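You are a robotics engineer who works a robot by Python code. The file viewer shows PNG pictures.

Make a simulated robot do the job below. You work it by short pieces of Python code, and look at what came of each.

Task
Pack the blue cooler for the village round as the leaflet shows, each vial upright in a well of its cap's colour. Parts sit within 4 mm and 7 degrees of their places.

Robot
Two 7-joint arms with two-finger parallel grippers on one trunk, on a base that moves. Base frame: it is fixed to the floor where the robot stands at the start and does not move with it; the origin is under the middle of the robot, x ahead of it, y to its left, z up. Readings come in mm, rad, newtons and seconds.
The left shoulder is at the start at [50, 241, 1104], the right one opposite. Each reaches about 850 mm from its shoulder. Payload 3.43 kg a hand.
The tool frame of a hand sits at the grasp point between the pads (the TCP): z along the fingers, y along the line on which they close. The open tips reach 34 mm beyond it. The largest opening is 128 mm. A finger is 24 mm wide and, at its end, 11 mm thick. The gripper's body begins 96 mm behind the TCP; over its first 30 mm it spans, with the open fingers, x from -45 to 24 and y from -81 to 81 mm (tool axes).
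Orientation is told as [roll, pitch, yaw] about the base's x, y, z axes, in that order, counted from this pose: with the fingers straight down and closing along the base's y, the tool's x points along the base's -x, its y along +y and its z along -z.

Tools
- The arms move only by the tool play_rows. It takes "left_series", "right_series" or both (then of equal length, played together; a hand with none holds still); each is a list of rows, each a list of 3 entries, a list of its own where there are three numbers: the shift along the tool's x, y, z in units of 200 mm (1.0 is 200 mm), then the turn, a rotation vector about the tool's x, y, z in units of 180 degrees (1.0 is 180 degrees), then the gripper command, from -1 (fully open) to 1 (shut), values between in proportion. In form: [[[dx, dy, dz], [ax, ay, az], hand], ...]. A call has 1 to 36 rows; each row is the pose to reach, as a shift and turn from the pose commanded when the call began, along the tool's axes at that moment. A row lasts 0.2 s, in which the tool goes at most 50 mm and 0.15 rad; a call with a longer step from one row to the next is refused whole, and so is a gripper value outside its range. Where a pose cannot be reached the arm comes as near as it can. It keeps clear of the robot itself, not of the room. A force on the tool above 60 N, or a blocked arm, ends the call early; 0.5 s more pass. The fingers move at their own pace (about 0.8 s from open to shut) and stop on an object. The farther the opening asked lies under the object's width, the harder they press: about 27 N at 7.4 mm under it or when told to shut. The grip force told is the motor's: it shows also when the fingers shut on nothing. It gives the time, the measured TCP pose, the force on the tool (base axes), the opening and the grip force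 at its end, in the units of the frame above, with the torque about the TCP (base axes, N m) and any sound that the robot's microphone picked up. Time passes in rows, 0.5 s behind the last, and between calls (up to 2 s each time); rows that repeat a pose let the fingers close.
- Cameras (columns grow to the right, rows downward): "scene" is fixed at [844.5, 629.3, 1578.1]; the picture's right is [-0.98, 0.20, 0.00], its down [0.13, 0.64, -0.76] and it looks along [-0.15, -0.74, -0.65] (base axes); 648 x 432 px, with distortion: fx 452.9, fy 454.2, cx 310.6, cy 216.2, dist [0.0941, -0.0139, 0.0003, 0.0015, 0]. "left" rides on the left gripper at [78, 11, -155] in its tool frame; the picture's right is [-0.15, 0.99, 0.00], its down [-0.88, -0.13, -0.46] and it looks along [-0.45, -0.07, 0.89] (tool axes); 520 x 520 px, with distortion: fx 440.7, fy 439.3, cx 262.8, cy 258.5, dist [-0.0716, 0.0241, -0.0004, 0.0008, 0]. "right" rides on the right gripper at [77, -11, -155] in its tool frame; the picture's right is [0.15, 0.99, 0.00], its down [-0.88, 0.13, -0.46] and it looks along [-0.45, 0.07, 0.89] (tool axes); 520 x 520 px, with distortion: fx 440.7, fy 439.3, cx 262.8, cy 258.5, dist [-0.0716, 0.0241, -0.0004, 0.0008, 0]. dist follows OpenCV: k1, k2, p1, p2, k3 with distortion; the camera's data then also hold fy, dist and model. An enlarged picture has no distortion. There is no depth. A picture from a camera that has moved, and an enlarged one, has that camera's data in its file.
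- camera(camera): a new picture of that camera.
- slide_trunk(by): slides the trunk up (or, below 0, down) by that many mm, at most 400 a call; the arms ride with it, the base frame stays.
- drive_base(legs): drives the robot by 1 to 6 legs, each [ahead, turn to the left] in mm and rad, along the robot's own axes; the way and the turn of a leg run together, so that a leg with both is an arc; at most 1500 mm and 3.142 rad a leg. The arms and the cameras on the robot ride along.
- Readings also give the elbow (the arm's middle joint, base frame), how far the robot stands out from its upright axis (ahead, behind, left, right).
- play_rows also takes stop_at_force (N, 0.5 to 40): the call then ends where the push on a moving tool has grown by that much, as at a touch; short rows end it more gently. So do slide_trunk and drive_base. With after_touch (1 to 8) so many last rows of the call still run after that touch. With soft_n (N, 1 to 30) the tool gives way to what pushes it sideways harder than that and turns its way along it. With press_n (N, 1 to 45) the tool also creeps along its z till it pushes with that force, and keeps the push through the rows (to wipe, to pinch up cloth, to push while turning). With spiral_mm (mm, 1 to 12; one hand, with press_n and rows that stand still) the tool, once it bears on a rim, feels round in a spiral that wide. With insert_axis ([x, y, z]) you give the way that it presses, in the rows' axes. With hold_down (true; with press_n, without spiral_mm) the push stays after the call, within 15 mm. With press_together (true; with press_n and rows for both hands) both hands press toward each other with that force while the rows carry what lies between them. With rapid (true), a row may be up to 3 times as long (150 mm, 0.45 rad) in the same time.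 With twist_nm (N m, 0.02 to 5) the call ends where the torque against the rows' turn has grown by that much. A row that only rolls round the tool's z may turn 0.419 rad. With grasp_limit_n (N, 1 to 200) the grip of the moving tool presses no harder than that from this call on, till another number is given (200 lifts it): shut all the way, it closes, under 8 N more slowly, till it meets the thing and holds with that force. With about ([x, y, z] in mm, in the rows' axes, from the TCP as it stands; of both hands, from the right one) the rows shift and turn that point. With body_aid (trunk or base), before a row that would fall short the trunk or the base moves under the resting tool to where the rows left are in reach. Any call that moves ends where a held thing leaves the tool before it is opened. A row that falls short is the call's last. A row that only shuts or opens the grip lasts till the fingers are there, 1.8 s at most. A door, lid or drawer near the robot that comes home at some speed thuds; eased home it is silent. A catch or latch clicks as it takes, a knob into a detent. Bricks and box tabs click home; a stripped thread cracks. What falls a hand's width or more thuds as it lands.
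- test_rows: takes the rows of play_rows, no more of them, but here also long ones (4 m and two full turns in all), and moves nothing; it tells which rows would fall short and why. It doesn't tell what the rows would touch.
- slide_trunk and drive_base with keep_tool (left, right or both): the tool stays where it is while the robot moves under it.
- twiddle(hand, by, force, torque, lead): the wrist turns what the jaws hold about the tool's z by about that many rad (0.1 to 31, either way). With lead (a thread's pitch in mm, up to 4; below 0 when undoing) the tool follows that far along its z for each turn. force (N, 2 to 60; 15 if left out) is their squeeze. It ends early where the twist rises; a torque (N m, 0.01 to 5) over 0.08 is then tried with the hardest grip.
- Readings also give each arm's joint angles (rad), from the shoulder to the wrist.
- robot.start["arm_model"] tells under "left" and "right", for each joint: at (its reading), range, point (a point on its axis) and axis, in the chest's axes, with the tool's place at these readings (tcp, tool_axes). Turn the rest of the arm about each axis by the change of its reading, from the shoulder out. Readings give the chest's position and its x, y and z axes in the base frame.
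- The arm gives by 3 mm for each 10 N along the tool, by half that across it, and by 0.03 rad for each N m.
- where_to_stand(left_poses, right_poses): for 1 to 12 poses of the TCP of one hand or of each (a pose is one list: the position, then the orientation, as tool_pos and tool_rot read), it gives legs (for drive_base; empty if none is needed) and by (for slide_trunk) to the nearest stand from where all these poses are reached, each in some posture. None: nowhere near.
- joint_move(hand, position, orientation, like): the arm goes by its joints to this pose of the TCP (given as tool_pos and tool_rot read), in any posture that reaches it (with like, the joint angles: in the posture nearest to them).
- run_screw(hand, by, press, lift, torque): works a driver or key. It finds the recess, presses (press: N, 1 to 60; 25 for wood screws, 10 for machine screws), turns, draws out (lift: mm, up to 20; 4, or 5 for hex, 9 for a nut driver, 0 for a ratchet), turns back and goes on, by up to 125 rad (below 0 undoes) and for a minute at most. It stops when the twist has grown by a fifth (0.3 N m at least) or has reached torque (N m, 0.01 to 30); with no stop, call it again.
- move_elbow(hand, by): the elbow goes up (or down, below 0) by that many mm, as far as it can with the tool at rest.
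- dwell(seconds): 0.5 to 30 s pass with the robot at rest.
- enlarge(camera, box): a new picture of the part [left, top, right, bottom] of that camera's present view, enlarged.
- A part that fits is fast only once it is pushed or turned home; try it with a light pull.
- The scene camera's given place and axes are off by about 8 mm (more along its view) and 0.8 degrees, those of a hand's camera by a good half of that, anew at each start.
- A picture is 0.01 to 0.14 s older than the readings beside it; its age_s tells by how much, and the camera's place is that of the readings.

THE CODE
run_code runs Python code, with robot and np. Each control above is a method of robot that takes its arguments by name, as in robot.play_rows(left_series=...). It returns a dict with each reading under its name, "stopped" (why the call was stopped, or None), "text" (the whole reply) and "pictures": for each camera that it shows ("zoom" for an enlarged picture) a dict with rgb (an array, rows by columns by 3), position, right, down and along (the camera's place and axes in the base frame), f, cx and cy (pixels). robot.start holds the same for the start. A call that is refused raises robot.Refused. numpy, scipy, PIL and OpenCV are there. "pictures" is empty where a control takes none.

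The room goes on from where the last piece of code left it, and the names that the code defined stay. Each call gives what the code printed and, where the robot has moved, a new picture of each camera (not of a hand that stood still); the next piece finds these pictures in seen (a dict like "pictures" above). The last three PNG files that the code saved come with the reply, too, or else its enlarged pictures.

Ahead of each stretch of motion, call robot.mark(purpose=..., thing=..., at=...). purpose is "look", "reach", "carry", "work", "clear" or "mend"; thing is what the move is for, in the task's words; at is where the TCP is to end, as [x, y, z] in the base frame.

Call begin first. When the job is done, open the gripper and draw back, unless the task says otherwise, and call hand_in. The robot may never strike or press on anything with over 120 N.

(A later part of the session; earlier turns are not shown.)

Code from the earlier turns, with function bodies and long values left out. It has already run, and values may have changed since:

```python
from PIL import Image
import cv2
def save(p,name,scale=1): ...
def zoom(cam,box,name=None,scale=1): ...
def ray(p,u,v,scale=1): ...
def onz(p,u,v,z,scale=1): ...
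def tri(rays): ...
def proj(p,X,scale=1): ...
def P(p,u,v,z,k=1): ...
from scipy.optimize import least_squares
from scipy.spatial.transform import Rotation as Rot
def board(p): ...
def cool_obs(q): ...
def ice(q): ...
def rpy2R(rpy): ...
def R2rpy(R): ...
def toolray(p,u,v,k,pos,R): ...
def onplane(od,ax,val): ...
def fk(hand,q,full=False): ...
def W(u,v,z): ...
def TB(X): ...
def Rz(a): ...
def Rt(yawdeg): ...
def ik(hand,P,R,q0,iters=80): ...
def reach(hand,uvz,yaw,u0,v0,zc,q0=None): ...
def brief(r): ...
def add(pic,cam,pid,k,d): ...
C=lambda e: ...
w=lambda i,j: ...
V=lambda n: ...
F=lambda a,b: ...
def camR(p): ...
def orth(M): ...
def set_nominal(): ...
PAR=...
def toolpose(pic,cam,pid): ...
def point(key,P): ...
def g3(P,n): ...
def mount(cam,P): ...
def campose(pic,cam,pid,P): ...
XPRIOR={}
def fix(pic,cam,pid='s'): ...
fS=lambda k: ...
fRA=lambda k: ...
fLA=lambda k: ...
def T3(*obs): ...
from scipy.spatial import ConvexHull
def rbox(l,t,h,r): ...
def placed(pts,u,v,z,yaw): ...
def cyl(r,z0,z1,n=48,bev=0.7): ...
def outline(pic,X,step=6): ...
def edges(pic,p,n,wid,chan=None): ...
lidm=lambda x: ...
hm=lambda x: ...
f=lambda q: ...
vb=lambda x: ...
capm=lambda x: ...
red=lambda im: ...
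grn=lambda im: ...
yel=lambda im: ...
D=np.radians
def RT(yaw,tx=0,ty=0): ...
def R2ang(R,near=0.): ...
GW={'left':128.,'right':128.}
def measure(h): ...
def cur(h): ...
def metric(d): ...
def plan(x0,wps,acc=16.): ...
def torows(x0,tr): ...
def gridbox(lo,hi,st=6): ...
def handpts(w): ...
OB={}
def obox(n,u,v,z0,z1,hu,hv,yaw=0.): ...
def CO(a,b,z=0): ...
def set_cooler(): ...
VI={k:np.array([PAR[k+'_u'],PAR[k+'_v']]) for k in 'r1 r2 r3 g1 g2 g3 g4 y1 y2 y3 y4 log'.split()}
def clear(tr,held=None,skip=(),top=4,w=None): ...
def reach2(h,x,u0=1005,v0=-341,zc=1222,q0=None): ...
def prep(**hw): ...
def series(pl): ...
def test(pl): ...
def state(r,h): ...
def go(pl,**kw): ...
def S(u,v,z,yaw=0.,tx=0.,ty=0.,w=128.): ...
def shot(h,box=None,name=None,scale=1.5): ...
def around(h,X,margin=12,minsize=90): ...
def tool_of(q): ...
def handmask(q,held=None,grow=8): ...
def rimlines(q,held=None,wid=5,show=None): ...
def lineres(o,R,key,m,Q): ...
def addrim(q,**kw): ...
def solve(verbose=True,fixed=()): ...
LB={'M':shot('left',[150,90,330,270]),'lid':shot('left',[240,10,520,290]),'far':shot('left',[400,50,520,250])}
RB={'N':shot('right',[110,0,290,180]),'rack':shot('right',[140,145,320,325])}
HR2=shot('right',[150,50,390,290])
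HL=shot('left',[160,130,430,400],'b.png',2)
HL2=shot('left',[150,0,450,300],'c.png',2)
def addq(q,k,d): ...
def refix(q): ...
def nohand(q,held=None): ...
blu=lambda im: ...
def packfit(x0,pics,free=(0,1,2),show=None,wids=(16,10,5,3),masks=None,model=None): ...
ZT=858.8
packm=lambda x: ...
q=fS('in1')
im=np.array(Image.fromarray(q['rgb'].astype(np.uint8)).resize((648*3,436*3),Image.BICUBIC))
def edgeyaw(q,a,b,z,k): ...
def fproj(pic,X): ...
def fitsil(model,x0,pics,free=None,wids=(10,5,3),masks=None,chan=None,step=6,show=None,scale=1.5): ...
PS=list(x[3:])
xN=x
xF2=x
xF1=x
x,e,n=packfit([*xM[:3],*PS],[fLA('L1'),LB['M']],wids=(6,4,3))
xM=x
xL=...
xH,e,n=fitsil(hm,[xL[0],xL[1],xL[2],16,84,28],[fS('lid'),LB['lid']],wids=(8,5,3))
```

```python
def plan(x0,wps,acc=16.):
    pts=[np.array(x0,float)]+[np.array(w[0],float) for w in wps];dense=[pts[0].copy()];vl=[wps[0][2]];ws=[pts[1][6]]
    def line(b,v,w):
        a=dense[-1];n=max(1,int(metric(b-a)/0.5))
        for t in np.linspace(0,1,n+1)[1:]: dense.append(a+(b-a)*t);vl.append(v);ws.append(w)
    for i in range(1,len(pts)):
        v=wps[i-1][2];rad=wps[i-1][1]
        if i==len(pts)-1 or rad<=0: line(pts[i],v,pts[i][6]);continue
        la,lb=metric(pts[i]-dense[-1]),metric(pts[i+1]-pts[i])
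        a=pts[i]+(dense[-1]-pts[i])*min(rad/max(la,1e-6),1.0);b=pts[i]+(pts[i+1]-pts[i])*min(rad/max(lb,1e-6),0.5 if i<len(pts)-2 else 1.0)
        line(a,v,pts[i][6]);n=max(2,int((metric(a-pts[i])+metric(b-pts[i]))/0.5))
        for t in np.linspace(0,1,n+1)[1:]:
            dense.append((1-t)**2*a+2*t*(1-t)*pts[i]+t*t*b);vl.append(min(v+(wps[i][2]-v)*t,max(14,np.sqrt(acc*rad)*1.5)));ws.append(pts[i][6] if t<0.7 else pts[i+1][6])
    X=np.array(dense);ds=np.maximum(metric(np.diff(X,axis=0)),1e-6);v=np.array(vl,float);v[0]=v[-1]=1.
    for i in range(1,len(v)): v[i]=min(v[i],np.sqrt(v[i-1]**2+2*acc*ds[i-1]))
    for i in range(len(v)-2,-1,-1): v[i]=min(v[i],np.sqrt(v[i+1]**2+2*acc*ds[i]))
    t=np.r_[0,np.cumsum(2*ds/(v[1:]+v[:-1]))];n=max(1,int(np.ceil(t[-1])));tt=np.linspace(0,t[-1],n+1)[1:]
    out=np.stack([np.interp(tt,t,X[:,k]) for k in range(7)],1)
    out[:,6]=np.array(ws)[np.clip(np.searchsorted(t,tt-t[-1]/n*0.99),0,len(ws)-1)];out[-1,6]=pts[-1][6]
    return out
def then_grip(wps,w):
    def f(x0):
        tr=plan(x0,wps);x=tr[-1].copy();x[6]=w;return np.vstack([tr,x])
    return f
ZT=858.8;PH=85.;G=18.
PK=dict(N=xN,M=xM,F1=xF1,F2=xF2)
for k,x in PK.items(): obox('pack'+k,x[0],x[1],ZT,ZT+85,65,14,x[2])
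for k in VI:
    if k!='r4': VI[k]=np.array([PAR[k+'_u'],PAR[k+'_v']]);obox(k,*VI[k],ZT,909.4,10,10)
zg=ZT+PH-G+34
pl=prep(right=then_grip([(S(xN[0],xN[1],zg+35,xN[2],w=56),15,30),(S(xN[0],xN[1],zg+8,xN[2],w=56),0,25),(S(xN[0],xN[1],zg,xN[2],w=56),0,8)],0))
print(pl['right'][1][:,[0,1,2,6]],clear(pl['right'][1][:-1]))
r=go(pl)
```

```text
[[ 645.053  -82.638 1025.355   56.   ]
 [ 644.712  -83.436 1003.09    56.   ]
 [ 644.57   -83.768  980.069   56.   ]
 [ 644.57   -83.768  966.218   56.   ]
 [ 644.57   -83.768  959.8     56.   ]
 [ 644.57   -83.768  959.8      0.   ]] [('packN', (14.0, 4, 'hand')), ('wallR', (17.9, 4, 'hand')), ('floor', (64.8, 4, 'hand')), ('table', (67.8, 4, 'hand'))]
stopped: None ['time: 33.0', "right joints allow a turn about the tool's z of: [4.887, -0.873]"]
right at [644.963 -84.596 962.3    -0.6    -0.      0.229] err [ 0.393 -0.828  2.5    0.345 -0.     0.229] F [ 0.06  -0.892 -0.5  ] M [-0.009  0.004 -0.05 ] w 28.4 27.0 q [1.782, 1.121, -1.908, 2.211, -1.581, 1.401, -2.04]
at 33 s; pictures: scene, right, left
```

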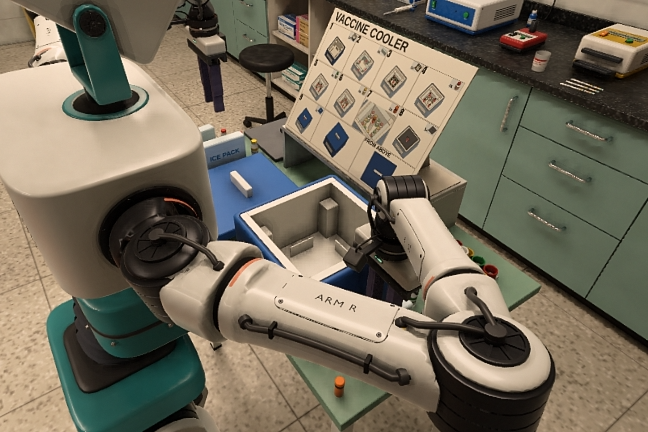

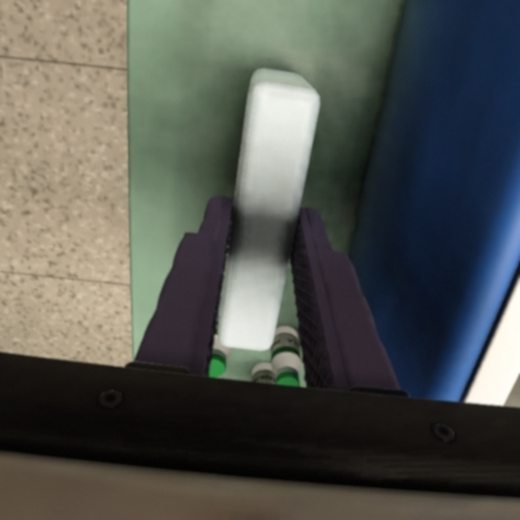

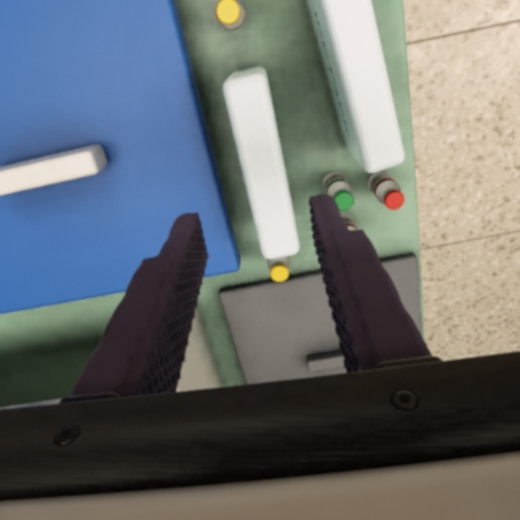

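```python
def intool(q):
    t,Rm=mount(q['cam'],PAR);p=dict(q);p.update(position=t,right=Rm[:,0],down=Rm[:,1],along=Rm[:,2]);return p
xr=cur('right');print(xr)
q=shot('right',[125,60,425,360],'a.png',2)
heldm=lambda x:rbox(x[6],x[7],x[8],x[9])@Rot.from_rotvec(x[3:6]).as_matrix().T+x[:3]
zc=xr[2]-(ZT+42.5)
x,e,n=packfit([0,0,zc,0,0,0,130,29,85,6],[intool(q)],free=[0,1,5,6,7],model=heldm,masks=[nohand(q)],wids=(8,5,3),show='b.png');print(x,e,n)
x,e,n=packfit([0,0,zc,0,0,0,130,29,85,6],[intool(q)],free=[0,1,2,4,5,7],model=heldm,masks=[nohand(q)],wids=(8,5,3));print(x,e,n)
# thickness from the sharp scene picture only, plain gradient
x,e,n=fitsil(packm,[644.5,-83.7,-0.017,130,29,84,6],[fS('ice'),HR2,RB['N']],wids=(4,3),masks=[lambda p,n:n[:,1]<0.5,None,None]);print(x,e,n)
```

```text
[644.214 -84.514 961.121  -0.012  -0.      0.004   0.   ]
[  0.782  -0.158  59.821   0.      0.      0.005 130.01   29.253  85.
   6.   ] 0.020004785477055975 120
[  0.874  -0.174  59.742   0.     -0.003   0.005 130.     29.252  85.
   6.   ] 0.019367766185698798 120
[644.569 -83.722  -0.017 130.682  29.176  83.779   6.46 ] 0.23144608803835354 456
at 33 s; pictures: a.png, b.png
```

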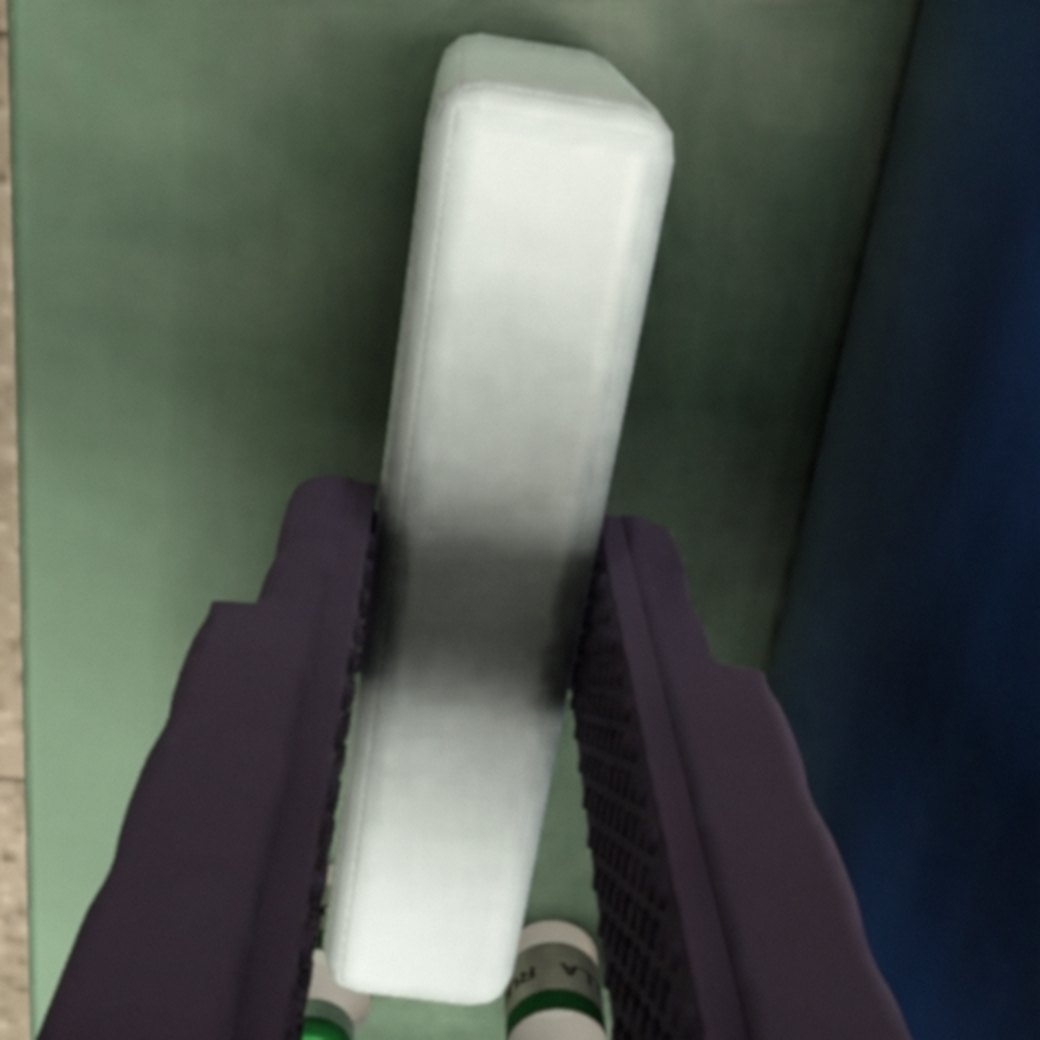

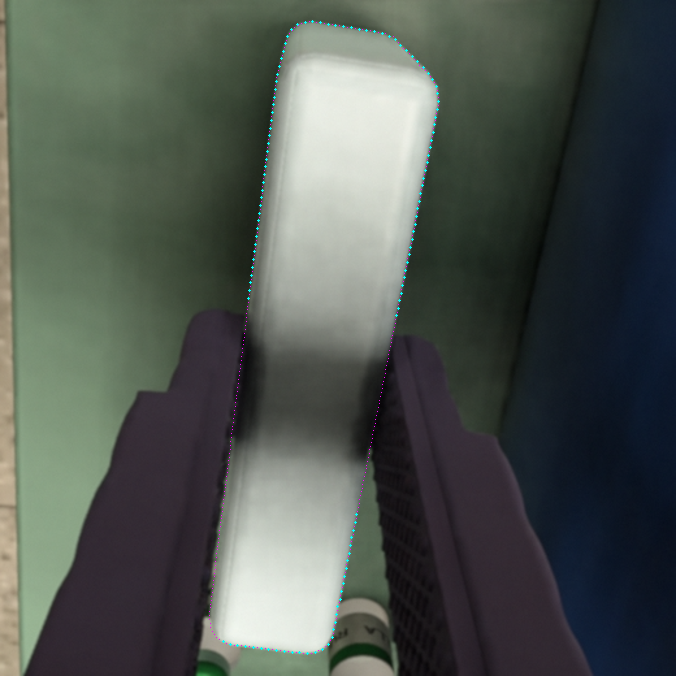

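```python
PT=29.2;PS=[130.,29.2,85.,6.];TH=D(10.5)
SLOT={'R':(np.array([0,1.]),0.,1),'L':(np.array([0,-1.]),0.,-1),'F':(np.array([1.,0]),-np.pi/2,1),'B':(np.array([-1.,0]),np.pi/2,1)}
def slotpose(k,hx,s0,zI,w=0.,th=None,dc=(0,0,0)):
    """TCP state for a held pack (hx: centre and rotation in the tool) whose outer bottom edge is s0 from the wall, inner bottom edge at zI"""
    th=TH if th is None else th;n,yaw,sg=SLOT[k]
    Rp=RT(yaw+PAR['cyaw'],sg*th,0);Rh=Rot.from_rotvec(hx[3:6]).as_matrix();R=Rp@Rh.T
    O=CO(*(n*(PAR['Wi']-s0)),zI+PT*np.sin(th))+np.array(dc)
    e=np.array(hx[:3])+Rh@np.array([0,-sg*PT/2,PH/2])
    return np.r_[O-TB(R@e),R2ang(R,yaw),w]
def heldpts(hx): return gridbox((-65,-PT/2,-PH/2),(65,PT/2,PH/2),5)@Rot.from_rotvec(hx[3:6]).as_matrix().T+hx[:3]
PAR['ri'],PAR['rt']=63.1,2.2
def set_cooler():
    y=PAR['cyaw'];zr,zf=PAR['zr'],PAR['zf']
    for k,(a,b) in dict(F=(1,0),B=(-1,0),R=(0,1),L=(0,-1)).items():
        obox('wall'+k,*CO(a*111.1,b*111.1)[:2],ZT,zr,12.9 if a else 124,12.9 if b else 124,y)
        obox('rib'+k,*CO(a*64.15,b*64.15)[:2],zf,PAR['zb'],1.15 if a else 30,1.15 if b else 30,y)
    for a in(1,-1):
        for b in(1,-1): obox('post%d%d'%(a,b),*CO(a*82.6,b*82.6)[:2],zf,PAR['zp'],15.6,15.6,y)
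    obox('floor',PAR['cu'],PAR['cv'],ZT,zf,98,98,y)
set_cooler();print({k:round(PAR[k],1) for k in('zr','zp','zb','zf','Wi')})
hxN=np.array([0.8,-0.16,59.8,0,0,0.005]);del OB['packN']
hov=slotpose('R',hxN,7,984);top=hov.copy();top[2]=1150
print(hov)
pl=prep(right=[(S(xr[0],xr[1]-3,1150,xr[3],w=0),45,45),(top,35,40),(hov,0,25)])
tr=pl['right'][1];print(tr[:,:5]);print(clear(tr,heldpts(hxN),w=28.4,top=6));test(pl)
```

```text
{'zr': np.float64(1009.1), 'zp': np.float64(969.0), 'zb': np.float64(912.4), 'zf': np.float64(883.8), 'Wi': np.float64(98.3)}
[ 643.645 -212.435 1087.218    0.02     0.183    0.001    0.   ]
[[ 644.214  -84.639  968.975   -0.012   -0.   ]
 [ 644.214  -84.983  990.669   -0.012   -0.   ]
 [ 644.214  -85.547 1026.196   -0.012   -0.   ]
 [ 644.214  -86.212 1068.051   -0.012   -0.   ]
 [ 644.214  -86.944 1108.809   -0.012    0.   ]
 [ 644.147 -102.055 1141.72    -0.008    0.022]
 [ 643.985 -137.801 1150.       0.001    0.074]
 [ 643.817 -174.713 1150.       0.011    0.128]
 [ 643.681 -204.627 1140.253    0.018    0.172]
 [ 643.645 -212.43  1115.732    0.02     0.183]
 [ 643.645 -212.435 1095.073    0.02     0.183]
 [ 643.645 -212.435 1087.218    0.02     0.183]]
[('wallR', (6.9, 10, 'held')), ('table', (8.5, 0, 'held')), ('post11', (15.8, 11, 'held')), ('post-11', (15.8, 11, 'held')), ('g1', (31.8, 0, 'held')), ('wallF', (33.2, 11, 'held'))]
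rows 12 | every row is in reach
at 33 s; pictures: scene
```

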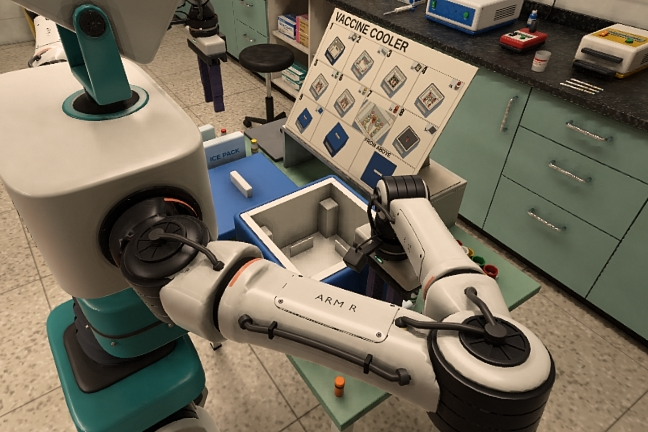

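```python
def lagged(x0,tr,tau=0.17):
    X=np.vstack([x0,tr,tr[-1],tr[-1],tr[-1]]);t=np.arange(len(X));tt=np.arange(0,t[-1],0.25)
    U_=np.stack([np.interp(tt,t,X[:,k]) for k in range(7)],1);Y=U_.copy();a=1-np.exp(-0.05/tau)
    for i in range(1,len(Y)): Y[i]=Y[i-1]+a*(U_[i]-Y[i-1])
    return np.vstack([U_[::2],Y[::2]])
def check(pl,h,held=None,**kw): print(h,clear(lagged(*pl[h]),held,**kw))
hov=slotpose('R',hxN,8,984);top=hov.copy();top[2]=1150;top[1]-=10
pl=prep(right=[(S(xr[0],xr[1]-3,1150,xr[3],w=0),45,45),(top,35,40),(hov,0,22)])
check(pl,'right',heldpts(hxN),w=28.4,skip=['table'])
robot.mark(purpose='carry',thing='ice pack',at=W(*slotpose('R',hxN,1,894)[:3]).tolist())
r=go(pl)
```

```text
right [('wallR', (7.9, 24, 'held')), ('post11', (16.1, 29, 'held')), ('post-11', (16.1, 29, 'held')), ('g1', (31.8, 0, 'held'))]
stopped: None ['time: 35.8', "right joints allow a turn about the tool's z of: [5.236, -1.396]"]
right at [ 646.709 -213.608 1089.8      1.333   10.313   -0.173] err [ 3.048 -0.173  2.582  0.162 -0.187 -0.225] F [-0.753  0.532 -2.5  ] M [-0.02  0.03  0.  ] w 28.4 26.7 q [2.053, 0.541, -1.752, 2.035, -1.199, 1.639, -1.716]
at 36 s; pictures: scene, right
```

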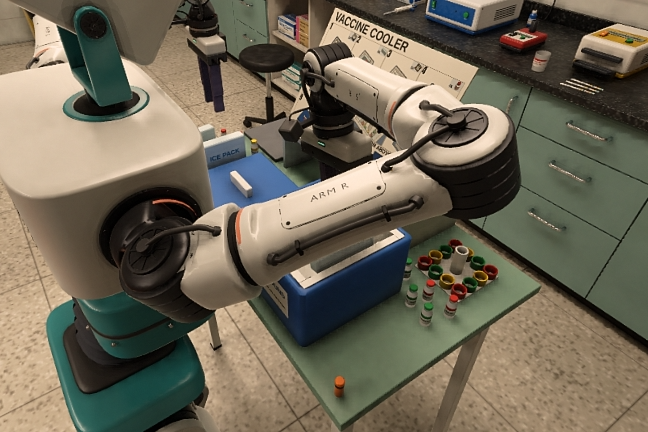

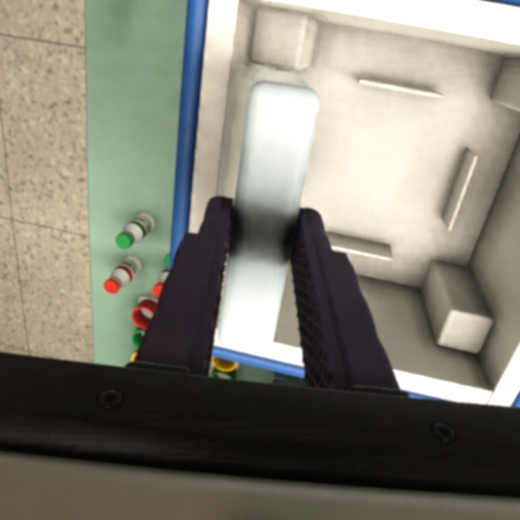

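```python
def locate(h,held=None,show=None,sp=1.0,sr=0.002,extra=None):
    """tool state relative to the cooler, from the rim's edges"""
    x0=cur(h);q=shot(h,around(h,np.array([W(*CO(a*113,b*113,PAR['zr'])) for a in(1,-1) for b in(1,-1)])))
    p0,Rm0=tool_of(q);t,Rm=mount(h,PAR);y=np.zeros(6)
    for wid in (8,4):
        L=rimlines(q,held,wid=wid,show=show)
        ms=[np.array([(uv[0]-q['cx'])/q['f'],(uv[1]-q['cy'])/q['f']]) for k,uv in L]
        def pose(y): R=Rot.from_rotvec(y[3:]/1000).as_matrix()@Rm0;return p0+y[:3],R
        def res(y):
            p,R=pose(y);return np.r_[[lineres(p+R@t,R@Rm,k,m,PAR)*445/0.35 for (k,_),m in zip(L,ms)],y[:3]/sp,y[3:]/1000/sr]
        f=least_squares(res,y,loss='soft_l1',f_scale=1.5);y=f.x;p,R=pose(y)
        Rc=R@Rm;q.update(position=p+R@t,right=Rc[:,0],down=Rc[:,1],along=Rc[:,2])
    x=np.r_[TB(p),R2ang(R,x0[3]),GW[h]]
    print('locate',h,'lines',len(L)//2,'rms %.2f'%np.sqrt(np.mean(f.fun[:-6]**2)),'shift',np.round(x[:3]-x0[:3],1),np.round(np.degrees(x[3:6]-x0[3:6]),2),'->',np.round(x[:3],1))
    return x,q
def inhand_pack(h,hx,show=None):
    q=shot(h,[115,50,425,360])
    x,e,n=packfit([*hx,*PS],[intool(q)],free=[0,1,2,4,5],model=heldm,masks=[lambda p,n:nohand(q)(p,n)],wids=(4,3),show=show);print('in hand',x[:6],e,n);return x[:6]
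x,q=locate('right',heldpts(hxN),show='a.png')
t_=shot('right',[115,50,425,360],'b.png',2)
it=intool(t_);im=np.array(Image.open('b.png'));p,_=outline(it,heldm(np.r_[hxN,PS]),4)
for a in (p+.5)*2-.5: cv2.circle(im,(int(round(a[0])),int(round(a[1]))),1,(255,0,255),-1)
Image.fromarray(im).save('b.png');print(cur('right'))
```

```text
locate right lines 5 rms 1.03 shift [-1.3 -0.4 -1.3] [-0.04  0.03 -0.  ] -> [ 646.  -213.3 1087.8]
[ 647.232 -212.939 1089.085    0.023    0.18    -0.002    0.   ]
at 36 s; pictures: a.png, b.png
```

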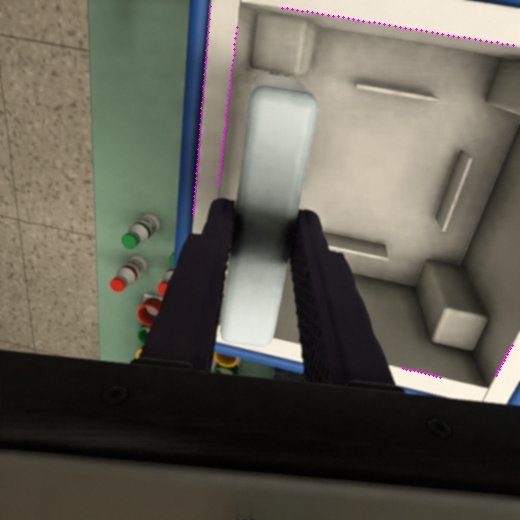

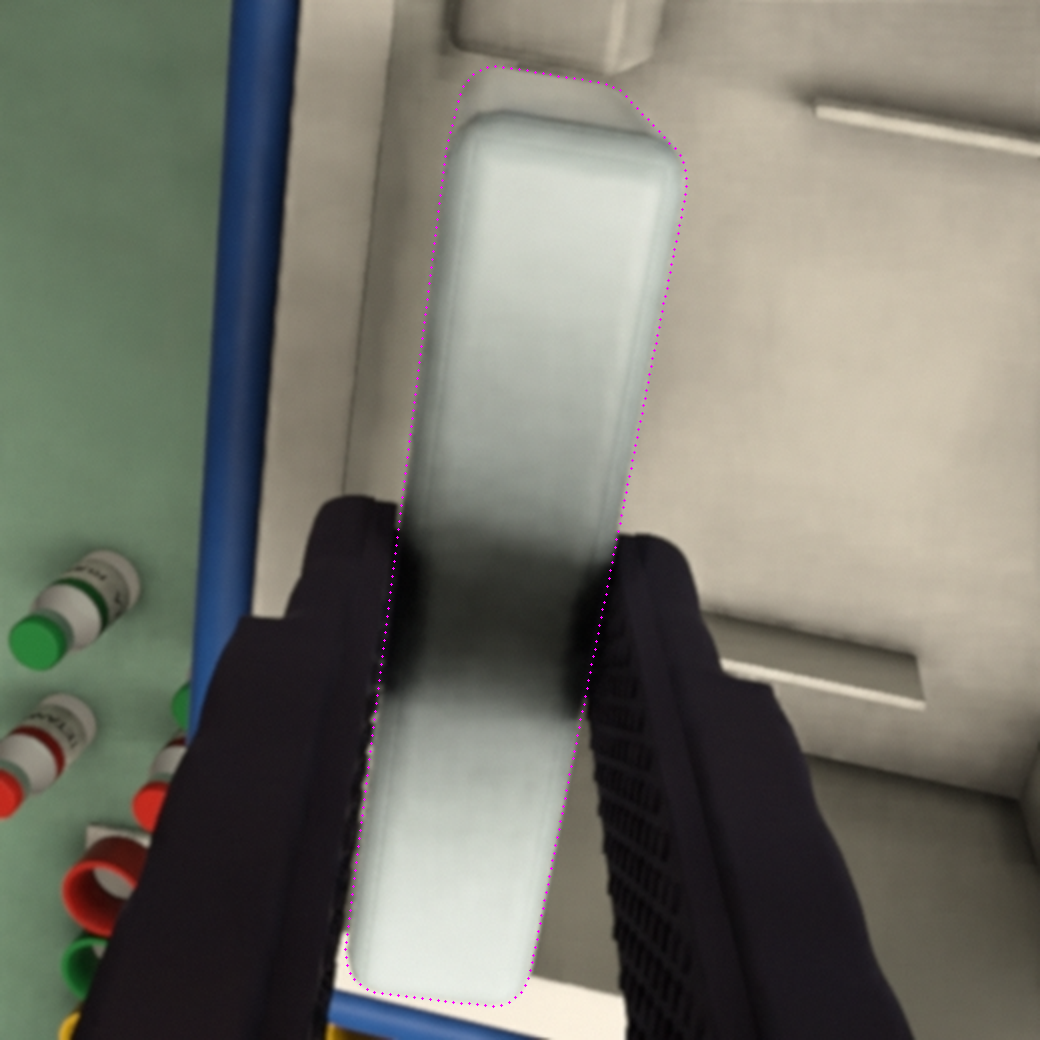

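```python
t_['pid']=q['pid']
addrim(q,held=heldpts(hxN))
addq(t_,2,{C('ri+rt/2,L,zb'):(816,106),C('-ri-rt/2,-L,zb'):(924,705),C('-ri,-L,zf'):(917,654),V('g1'):(36,644)})
z2=shot('right',[340,40,520,220],'a.png',2);z2['pid']=q['pid']
z3=shot('right',[340,220,520,400],'b.png',2);z3['pid']=q['pid']
z4=shot('right',[230,0,350,120],'c.png',2);z4['pid']=q['pid']
```

```text
at 36 s; pictures: a.png, b.png, c.png
```

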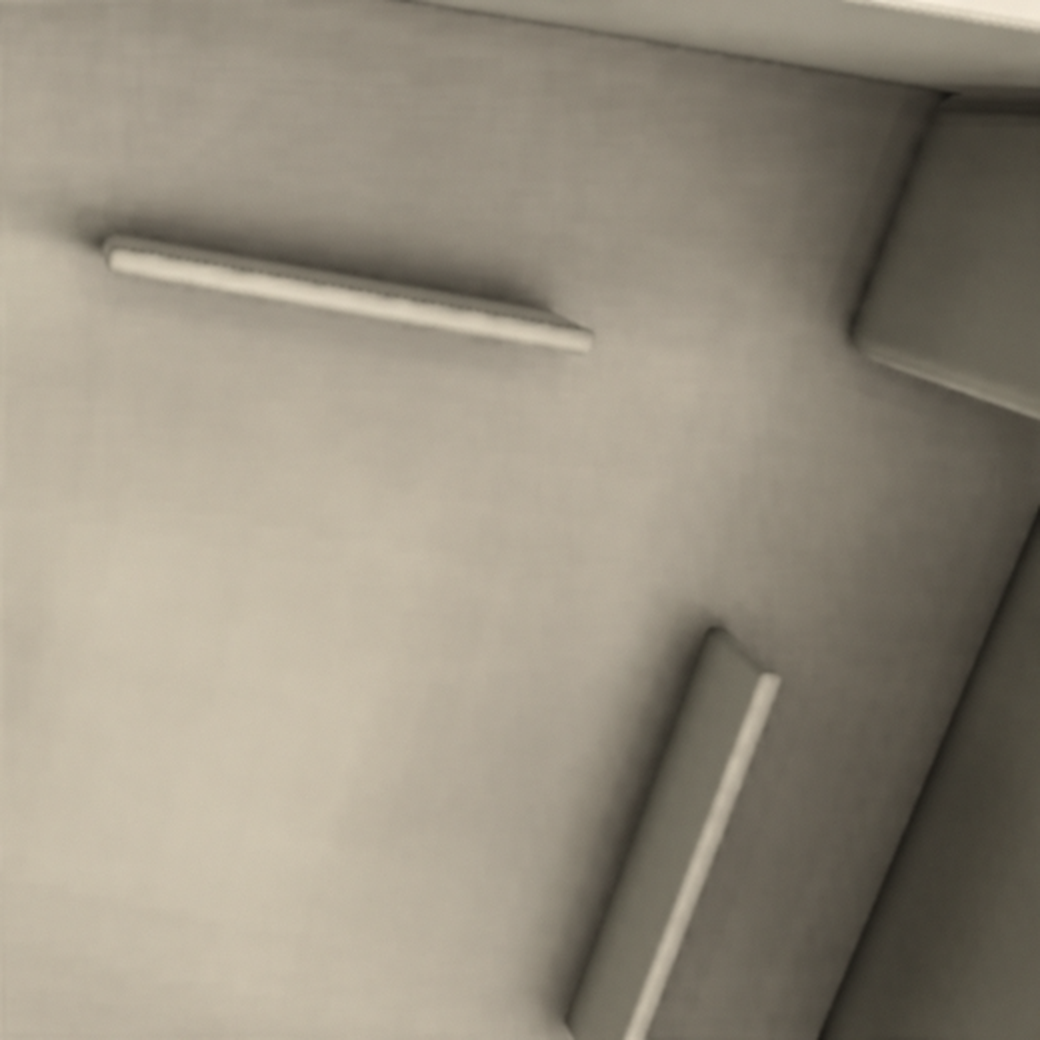

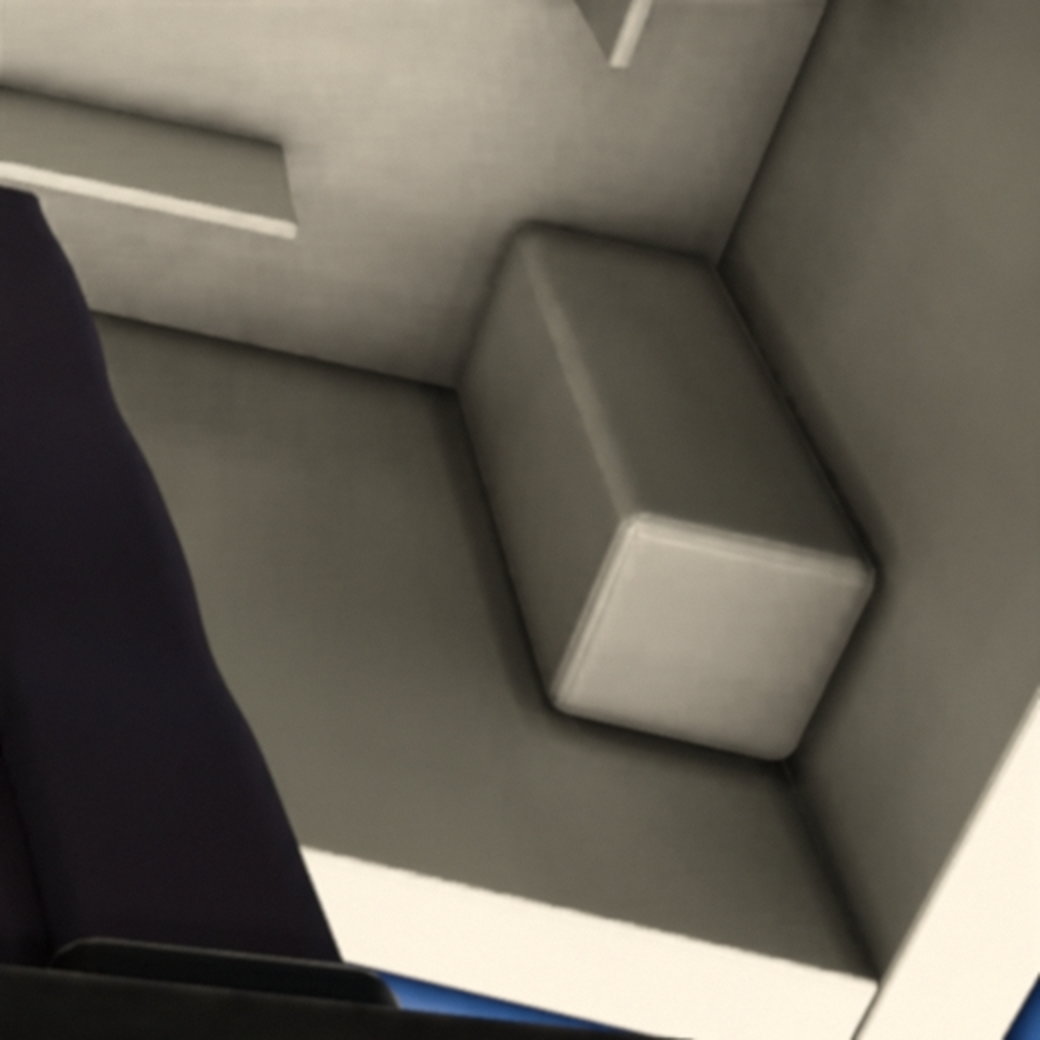

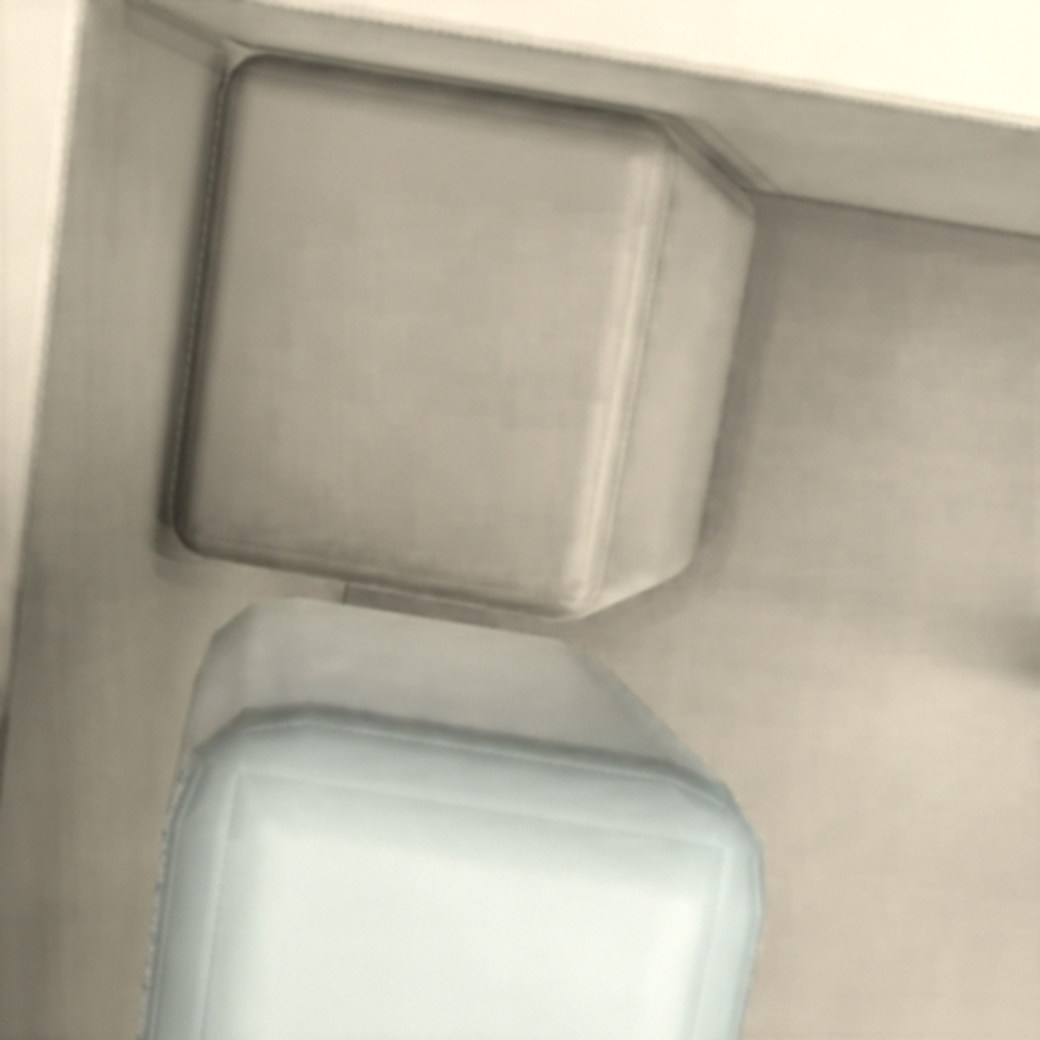

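```python
addq(z2,2,{C('ri+rt/2,L,zb'):(110,259),C('ri+rt/2,-L,zb'):(592,343),C('L,-ri-rt/2,zb'):(771,675),C('Wi,-p,zf'):(952,94)})
addq(z3,2,{C('-L,-ri-rt/2,zb'):(617,67),C('-ri-rt/2,-L,zb'):(296,232),C('-Wi,-Wi,zr'):(879,984),C('-Wi,-p,zf'):(458,390),C('-p,-Wi,zf'):(720,264)})
XPRIOR['rt']=(2.5,0.1)
solve();set_cooler()
def ba_state(q):
    refix(q);p,R=tool_of(q);return np.r_[TB(p),R2ang(R,D(45) if q['cam']=='left' else D(-45)),GW[q['cam']]]
xb=ba_state(q);print(xb)
hxN=inhand_pack('right',hxN)
```

```text
rms 0.95 [('RA', ('c', '-p,p,zp'), 4.3), ('Rn9', ('c', 'Wi,-p,zf'), 4.3), ('Rn9', ('l', 'Wi,Wi,zr', '-Wi,Wi,zr'), 3.9), ('RA', ('c', 'p,-p,zp'), 3.3), ('RA', ('c', 'Wi,Wi,zr'), 2.8)]
cu=645.5(0.4) cv=-270.4(0.3) cyaw=0.0155(0.0011) Wo=113.1(0.1) Wi=98.3(0.1) p=67.5(0.1) zr=1009.2(1.2) zp=969.1(1.2) zf=884.3(1.3) zb=912.8(1.3) ri=63.0(0.1) rt=2.5(0.1) L=29.6(0.1) ru=389.8(0.4) rv=-126.3(0.4) ryaw=0.0151(0.0018) rs=15.5(0.0) zw=879.7(1.2) zt=923.9(1.2) zv=909.5(1.2) fx=11.5(0.1) fy=65.0(0.3) fz=34.2(0.9) scene_t0=-1.0(1.1) scene_r0=1.0(1.2) scene_t1=3.1(1.0) scene_r1=-6.6(1.1) scene_t2=6.9(1.7) scene_r2=-13.7(1.0) left_t0=2.0(0.5) left_r0=8.3(1.6) left_t1=3.2(0.3) left_r1=3.2(1.3) left_t2=-3.1(1.2) left_r2=0.6(1.3) right_t0=3.3(0.5) right_r0=-2.0(1.3) right_t1=-0.7(0.3) right_r1=-1.1(1.2) right_t2=-2.5(1.2) right_r2=4.6(1.2) r1_u=485.9(0.5) r1_v=-55.8(0.4) r2_u=495.0(0.4) r2_v=-106.0(0.4) g1_u=538.6(0.4) g1_v=-67.7(0.4) g2_u=530.3(0.4) g2_v=-115.4(0.4) g3_u=490.1(0.6) g3_v=-172.7(0.5) y2_u=732.8(0.7) y2_v=-762.3(0.6) y1_u=772.7(1.1) y1_v=-811.4(1.6) r3_u=580.1(0.8) r3_v=-860.0(0.8) y3_u=534.0(0.7) y3_v=-760.8(0.7) g4_u=588.4(1.0) g4_v=-818.1(0.9) y4_u=560.0(0.8) y4_v=-431.3(0.7) log_u=760.7(0.6) log_v=-43.3(0.5) log_z=897.9(1.4) eb=-0.1(0.1)
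[ 646.303 -213.55  1088.478    0.022    0.183   -0.002    0.   ]
in hand [-0.124  0.282 61.889  0.     0.016  0.002] 0.177816725884834 62
at 36 s; pictures: 102_zoom.png
```

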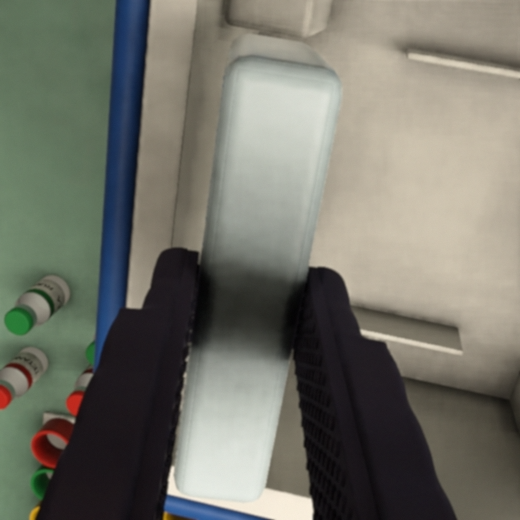

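```python
def prep(**hw):
    out={};n=0
    for h,wps in hw.items():
        if isinstance(wps,tuple): x0,wps=wps
        else: x0=cur(h)
        tr=plan(x0,wps) if isinstance(wps,list) else wps(x0);out[h]=(x0,tr);n=max(n,len(tr))
    for h,(x0,tr) in out.items(): out[h]=(x0,np.vstack([tr,np.repeat(tr[-1:],n-len(tr),0)]))
    return out
hxN=np.array([0.6,-0.15,59.8,0,0,0.005]);zb=PAR['zb']
def slot_down(k,hx): return [(slotpose(k,hx,6,976),5,10),(slotpose(k,hx,2.0,zb+7),8,12),(slotpose(k,hx,1.9,zb),3,6),(slotpose(k,hx,0.8,zb-17),0,5)]
pl=prep(right=(xb,slot_down('R',hxN)));tr=pl['right'][1];print(len(tr),tr[-1]);print(clear(tr,heldpts(hxN),w=28.4,top=6),clear(tr[-1:],w=33))
r=go(pl,stop_at_force=5)
```

```text
11 [ 643.95  -206.078  998.993    0.02     0.183    0.001    0.   ]
[('wallR', (0.7, 10, 'held')), ('ribR', (0.7, 10, 'held')), ('post11', (2.0, 10, 'held')), ('post-11', (2.0, 10, 'held')), ('floor', (11.5, 10, 'held')), ('wallF', (32.6, 0, 'held'))] [('wallR', (0.6, 0, 'hand')), ('ribR', (50.5, 0, 'hand')), ('post-11', (54.3, 0, 'hand')), ('post11', (55.7, 0, 'hand'))]
stopped: None ['time: 39.8', "right joints allow a turn about the tool's z of: [4.887, -1.222]"]
right at [ 642.359 -204.844  997.4      1.275   10.313   -0.173] err [-1.59   1.233 -1.593  0.103 -0.187 -0.225] F [-1.006  0.964 -2.8  ] M [-0.017 -0.015 -0.04 ] w 28.4 26.5 q [1.894, 0.545, -1.888, 2.089, -1.417, 1.492, -1.669]
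at 40 s; pictures: scene, right
```

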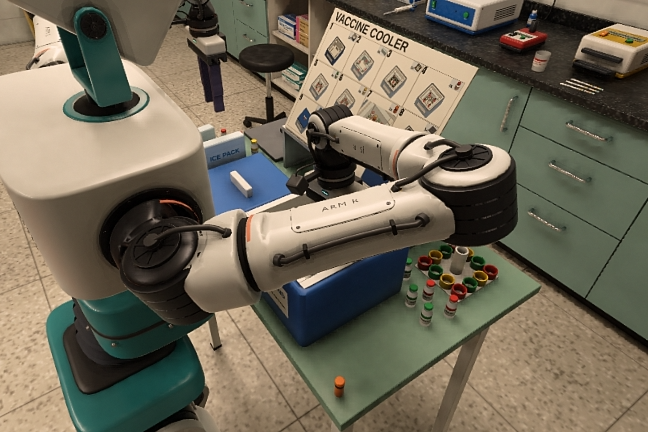

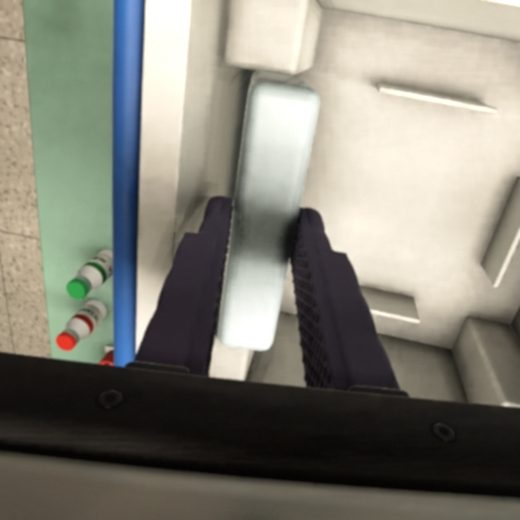

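```python
def release_pack(h,k,w=34.):
    n,yaw,sg=SLOT[k];nn=CO(*n)-CO(0,0)
    def f(x0):
        a=x0.copy();a[:3]-=nn*1.8;a[6]=w
        zt=TB(RT(*x0[3:6])[:,2]);b=a.copy();b[:3]-=zt*30
        return a,b
    return f
robot.mark(purpose='clear',thing='ice pack',at=W(660,-260,1085).tolist())
x0=cur('right');a,b=release_pack('right','R')(x0)
c=S(655,-235,1085,0.02,D(4),0,w=34)
def f(x0):
    a0=x0.copy();a0[6]=34
    return np.vstack([(a0+a)/2,a,a,plan(a,[(b,10,14),(c,0,35)])])
pl=prep(right=(x0,f));print(pl['right'][1][:,[0,1,2,4,6]]);check(pl,'right',w=34)
r=go(pl)
```

```text
[[ 642.485 -205.223  996.307    0.181   34.   ]
 [ 642.498 -206.123  996.307    0.181   34.   ]
 [ 642.498 -206.123  996.307    0.181   34.   ]
 [ 642.537 -207.573 1004.223    0.181   34.   ]
 [ 642.612 -209.997 1017.407    0.181   34.   ]
 [ 644.412 -214.883 1034.271    0.165   34.   ]
 [ 649.11  -223.81  1056.786    0.123   34.   ]
 [ 653.436 -232.03  1077.511    0.084   34.   ]
 [ 655.    -235.    1085.       0.07    34.   ]]
right [('wallR', (-1.7, 0, 'hand')), ('ribR', (47.6, 24, 'hand')), ('post-11', (52.7, 1, 'hand')), ('post11', (57.2, 0, 'hand'))]
stopped: None ['time: 42.5', "right joints allow a turn about the tool's z of: [5.236, -1.396]"]
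right at [ 655.803 -236.398 1087.4      0.835    4.297    0.057] err [ 0.803 -1.398  2.4   -0.311  0.297  0.057] F [-0.28  -1.184  0.4  ] M [ 0.038  0.038 -0.02 ] w 33.5 0.1 q [2.021, 0.55, -1.71, 2.061, -1.196, 1.56, -1.674]
at 43 s; pictures: scene, right
```

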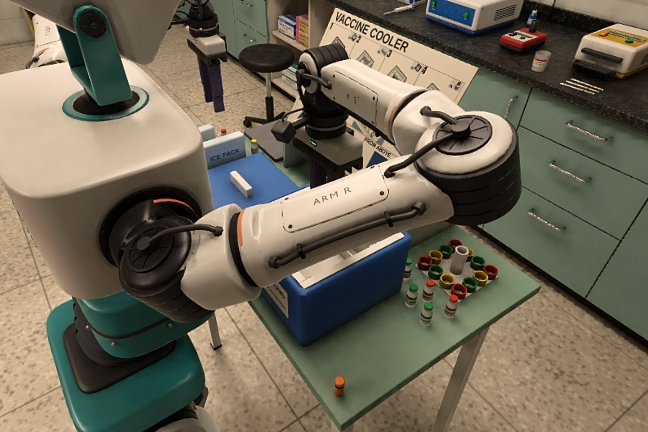

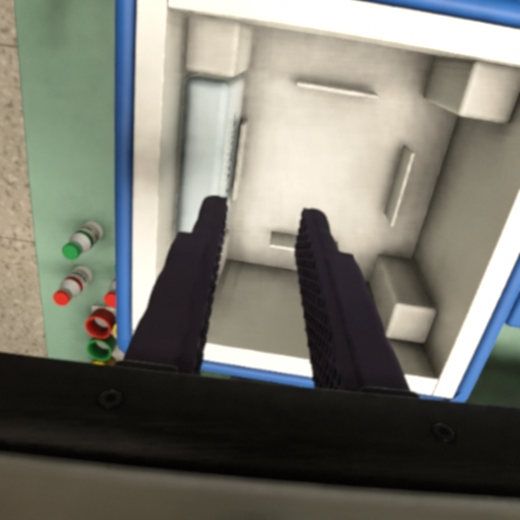

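```python
x,q=locate('right',show='a.png')
def sub(q,box,name=None,scale=1.5):
    z=shot(q['cam'],box,name,scale);z.update({k:q[k] for k in('position','right','down','along')});return z
def overlay(q,models,name,scale=2):
    im=np.array(Image.fromarray(q['rgb'].astype(np.uint8)).resize((int(q['rgb'].shape[1]*scale),int(q['rgb'].shape[0]*scale)),Image.BICUBIC))
    for X in models:
        p,_=outline(q,X,4)
        for a in (p+.5)*scale-.5: cv2.circle(im,(int(round(a[0])),int(round(a[1]))),1,(255,0,255),-1)
    Image.fromarray(im).save(name)
def seated(k,ds=0,dl=0):
    n,yaw,sg=SLOT[k];c=CO(*(n*(81.9+ds)+np.array([n[1],-n[0]])*dl));return placed(rbox(*PS),c[0],c[1],PAR['zf']+42.5,yaw+PAR['cyaw'])
z=sub(q,[130,50,310,230]);overlay(z,[seated('R')],'b.png')
```

```text
locate right lines 7 rms 0.27 shift [-0.5 -0.6 -1.2] [ 0.    0.02 -0.01] -> [ 655.4 -237.  1085.2]
at 43 s; pictures: a.png, b.png
```

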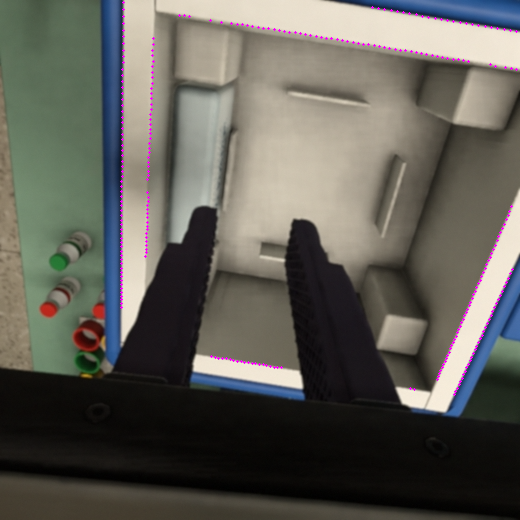

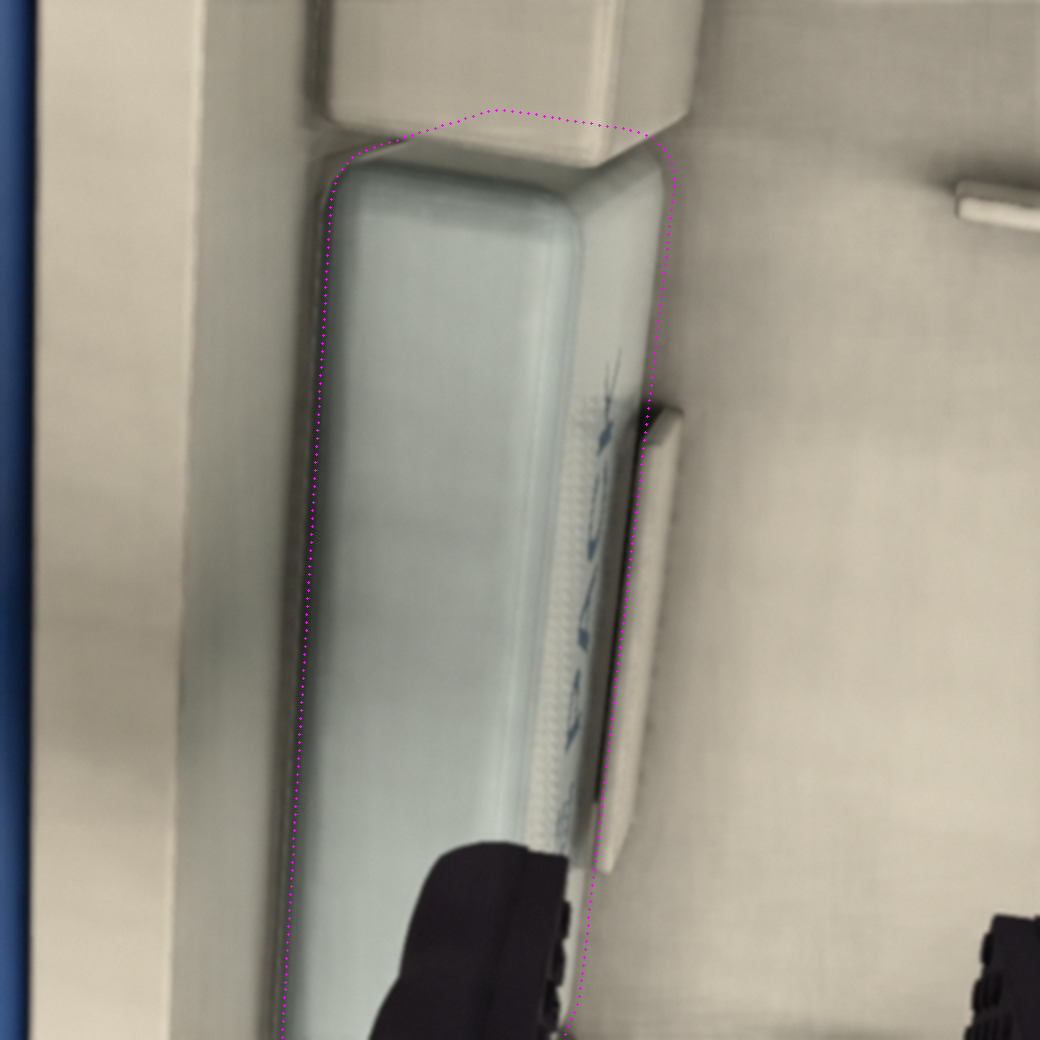

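```python
def put_pack(k):
    n,yaw,sg=SLOT[k];c=CO(*(n*82.5));obox('in'+k,c[0],c[1],PAR['zf'],PAR['zf']+85,65,14.6,yaw+PAR['cyaw'])
put_pack('R')
for k in('M','F1','F2'): x_=PK[k];obox('pack'+k,x_[0],x_[1],ZT,ZT+85,65,14.6,x_[2])
robot.mark(purpose='reach',thing='ice pack',at=W(xM[0],xM[1],zg).tolist())
pl=prep(right=(x,[(S(672,-405,1085,xM[2],w=35),40,45),(S(xM[0],xM[1]-0.5,1052,xM[2],w=35),0,30)]))
pl['right'][1][:,6]=34
check(pl,'right');test(pl)
r=go(pl)
```

```text
right [('wallL', (12.3, 42, 'hand')), ('wallR', (56.0, 0, 'hand')), ('wallF', (62.1, 16, 'hand')), ('post1-1', (66.8, 21, 'hand'))]
rows 8 | every row is in reach
stopped: None ['time: 44.7', "right joints allow a turn about the tool's z of: [4.014, -1.571]"]
right at [ 673.557 -429.377 1052.5      2.38     0.172    0.172] err [-0.348  1.531  0.5    0.347  0.172  0.172] F [0.202 1.    0.4  ] M [0. 0. 0.] w 33.5 0.0 q [1.93, -0.03, -1.688, 1.682, -1.222, 1.415, -1.506]
at 45 s; pictures: scene, right
```

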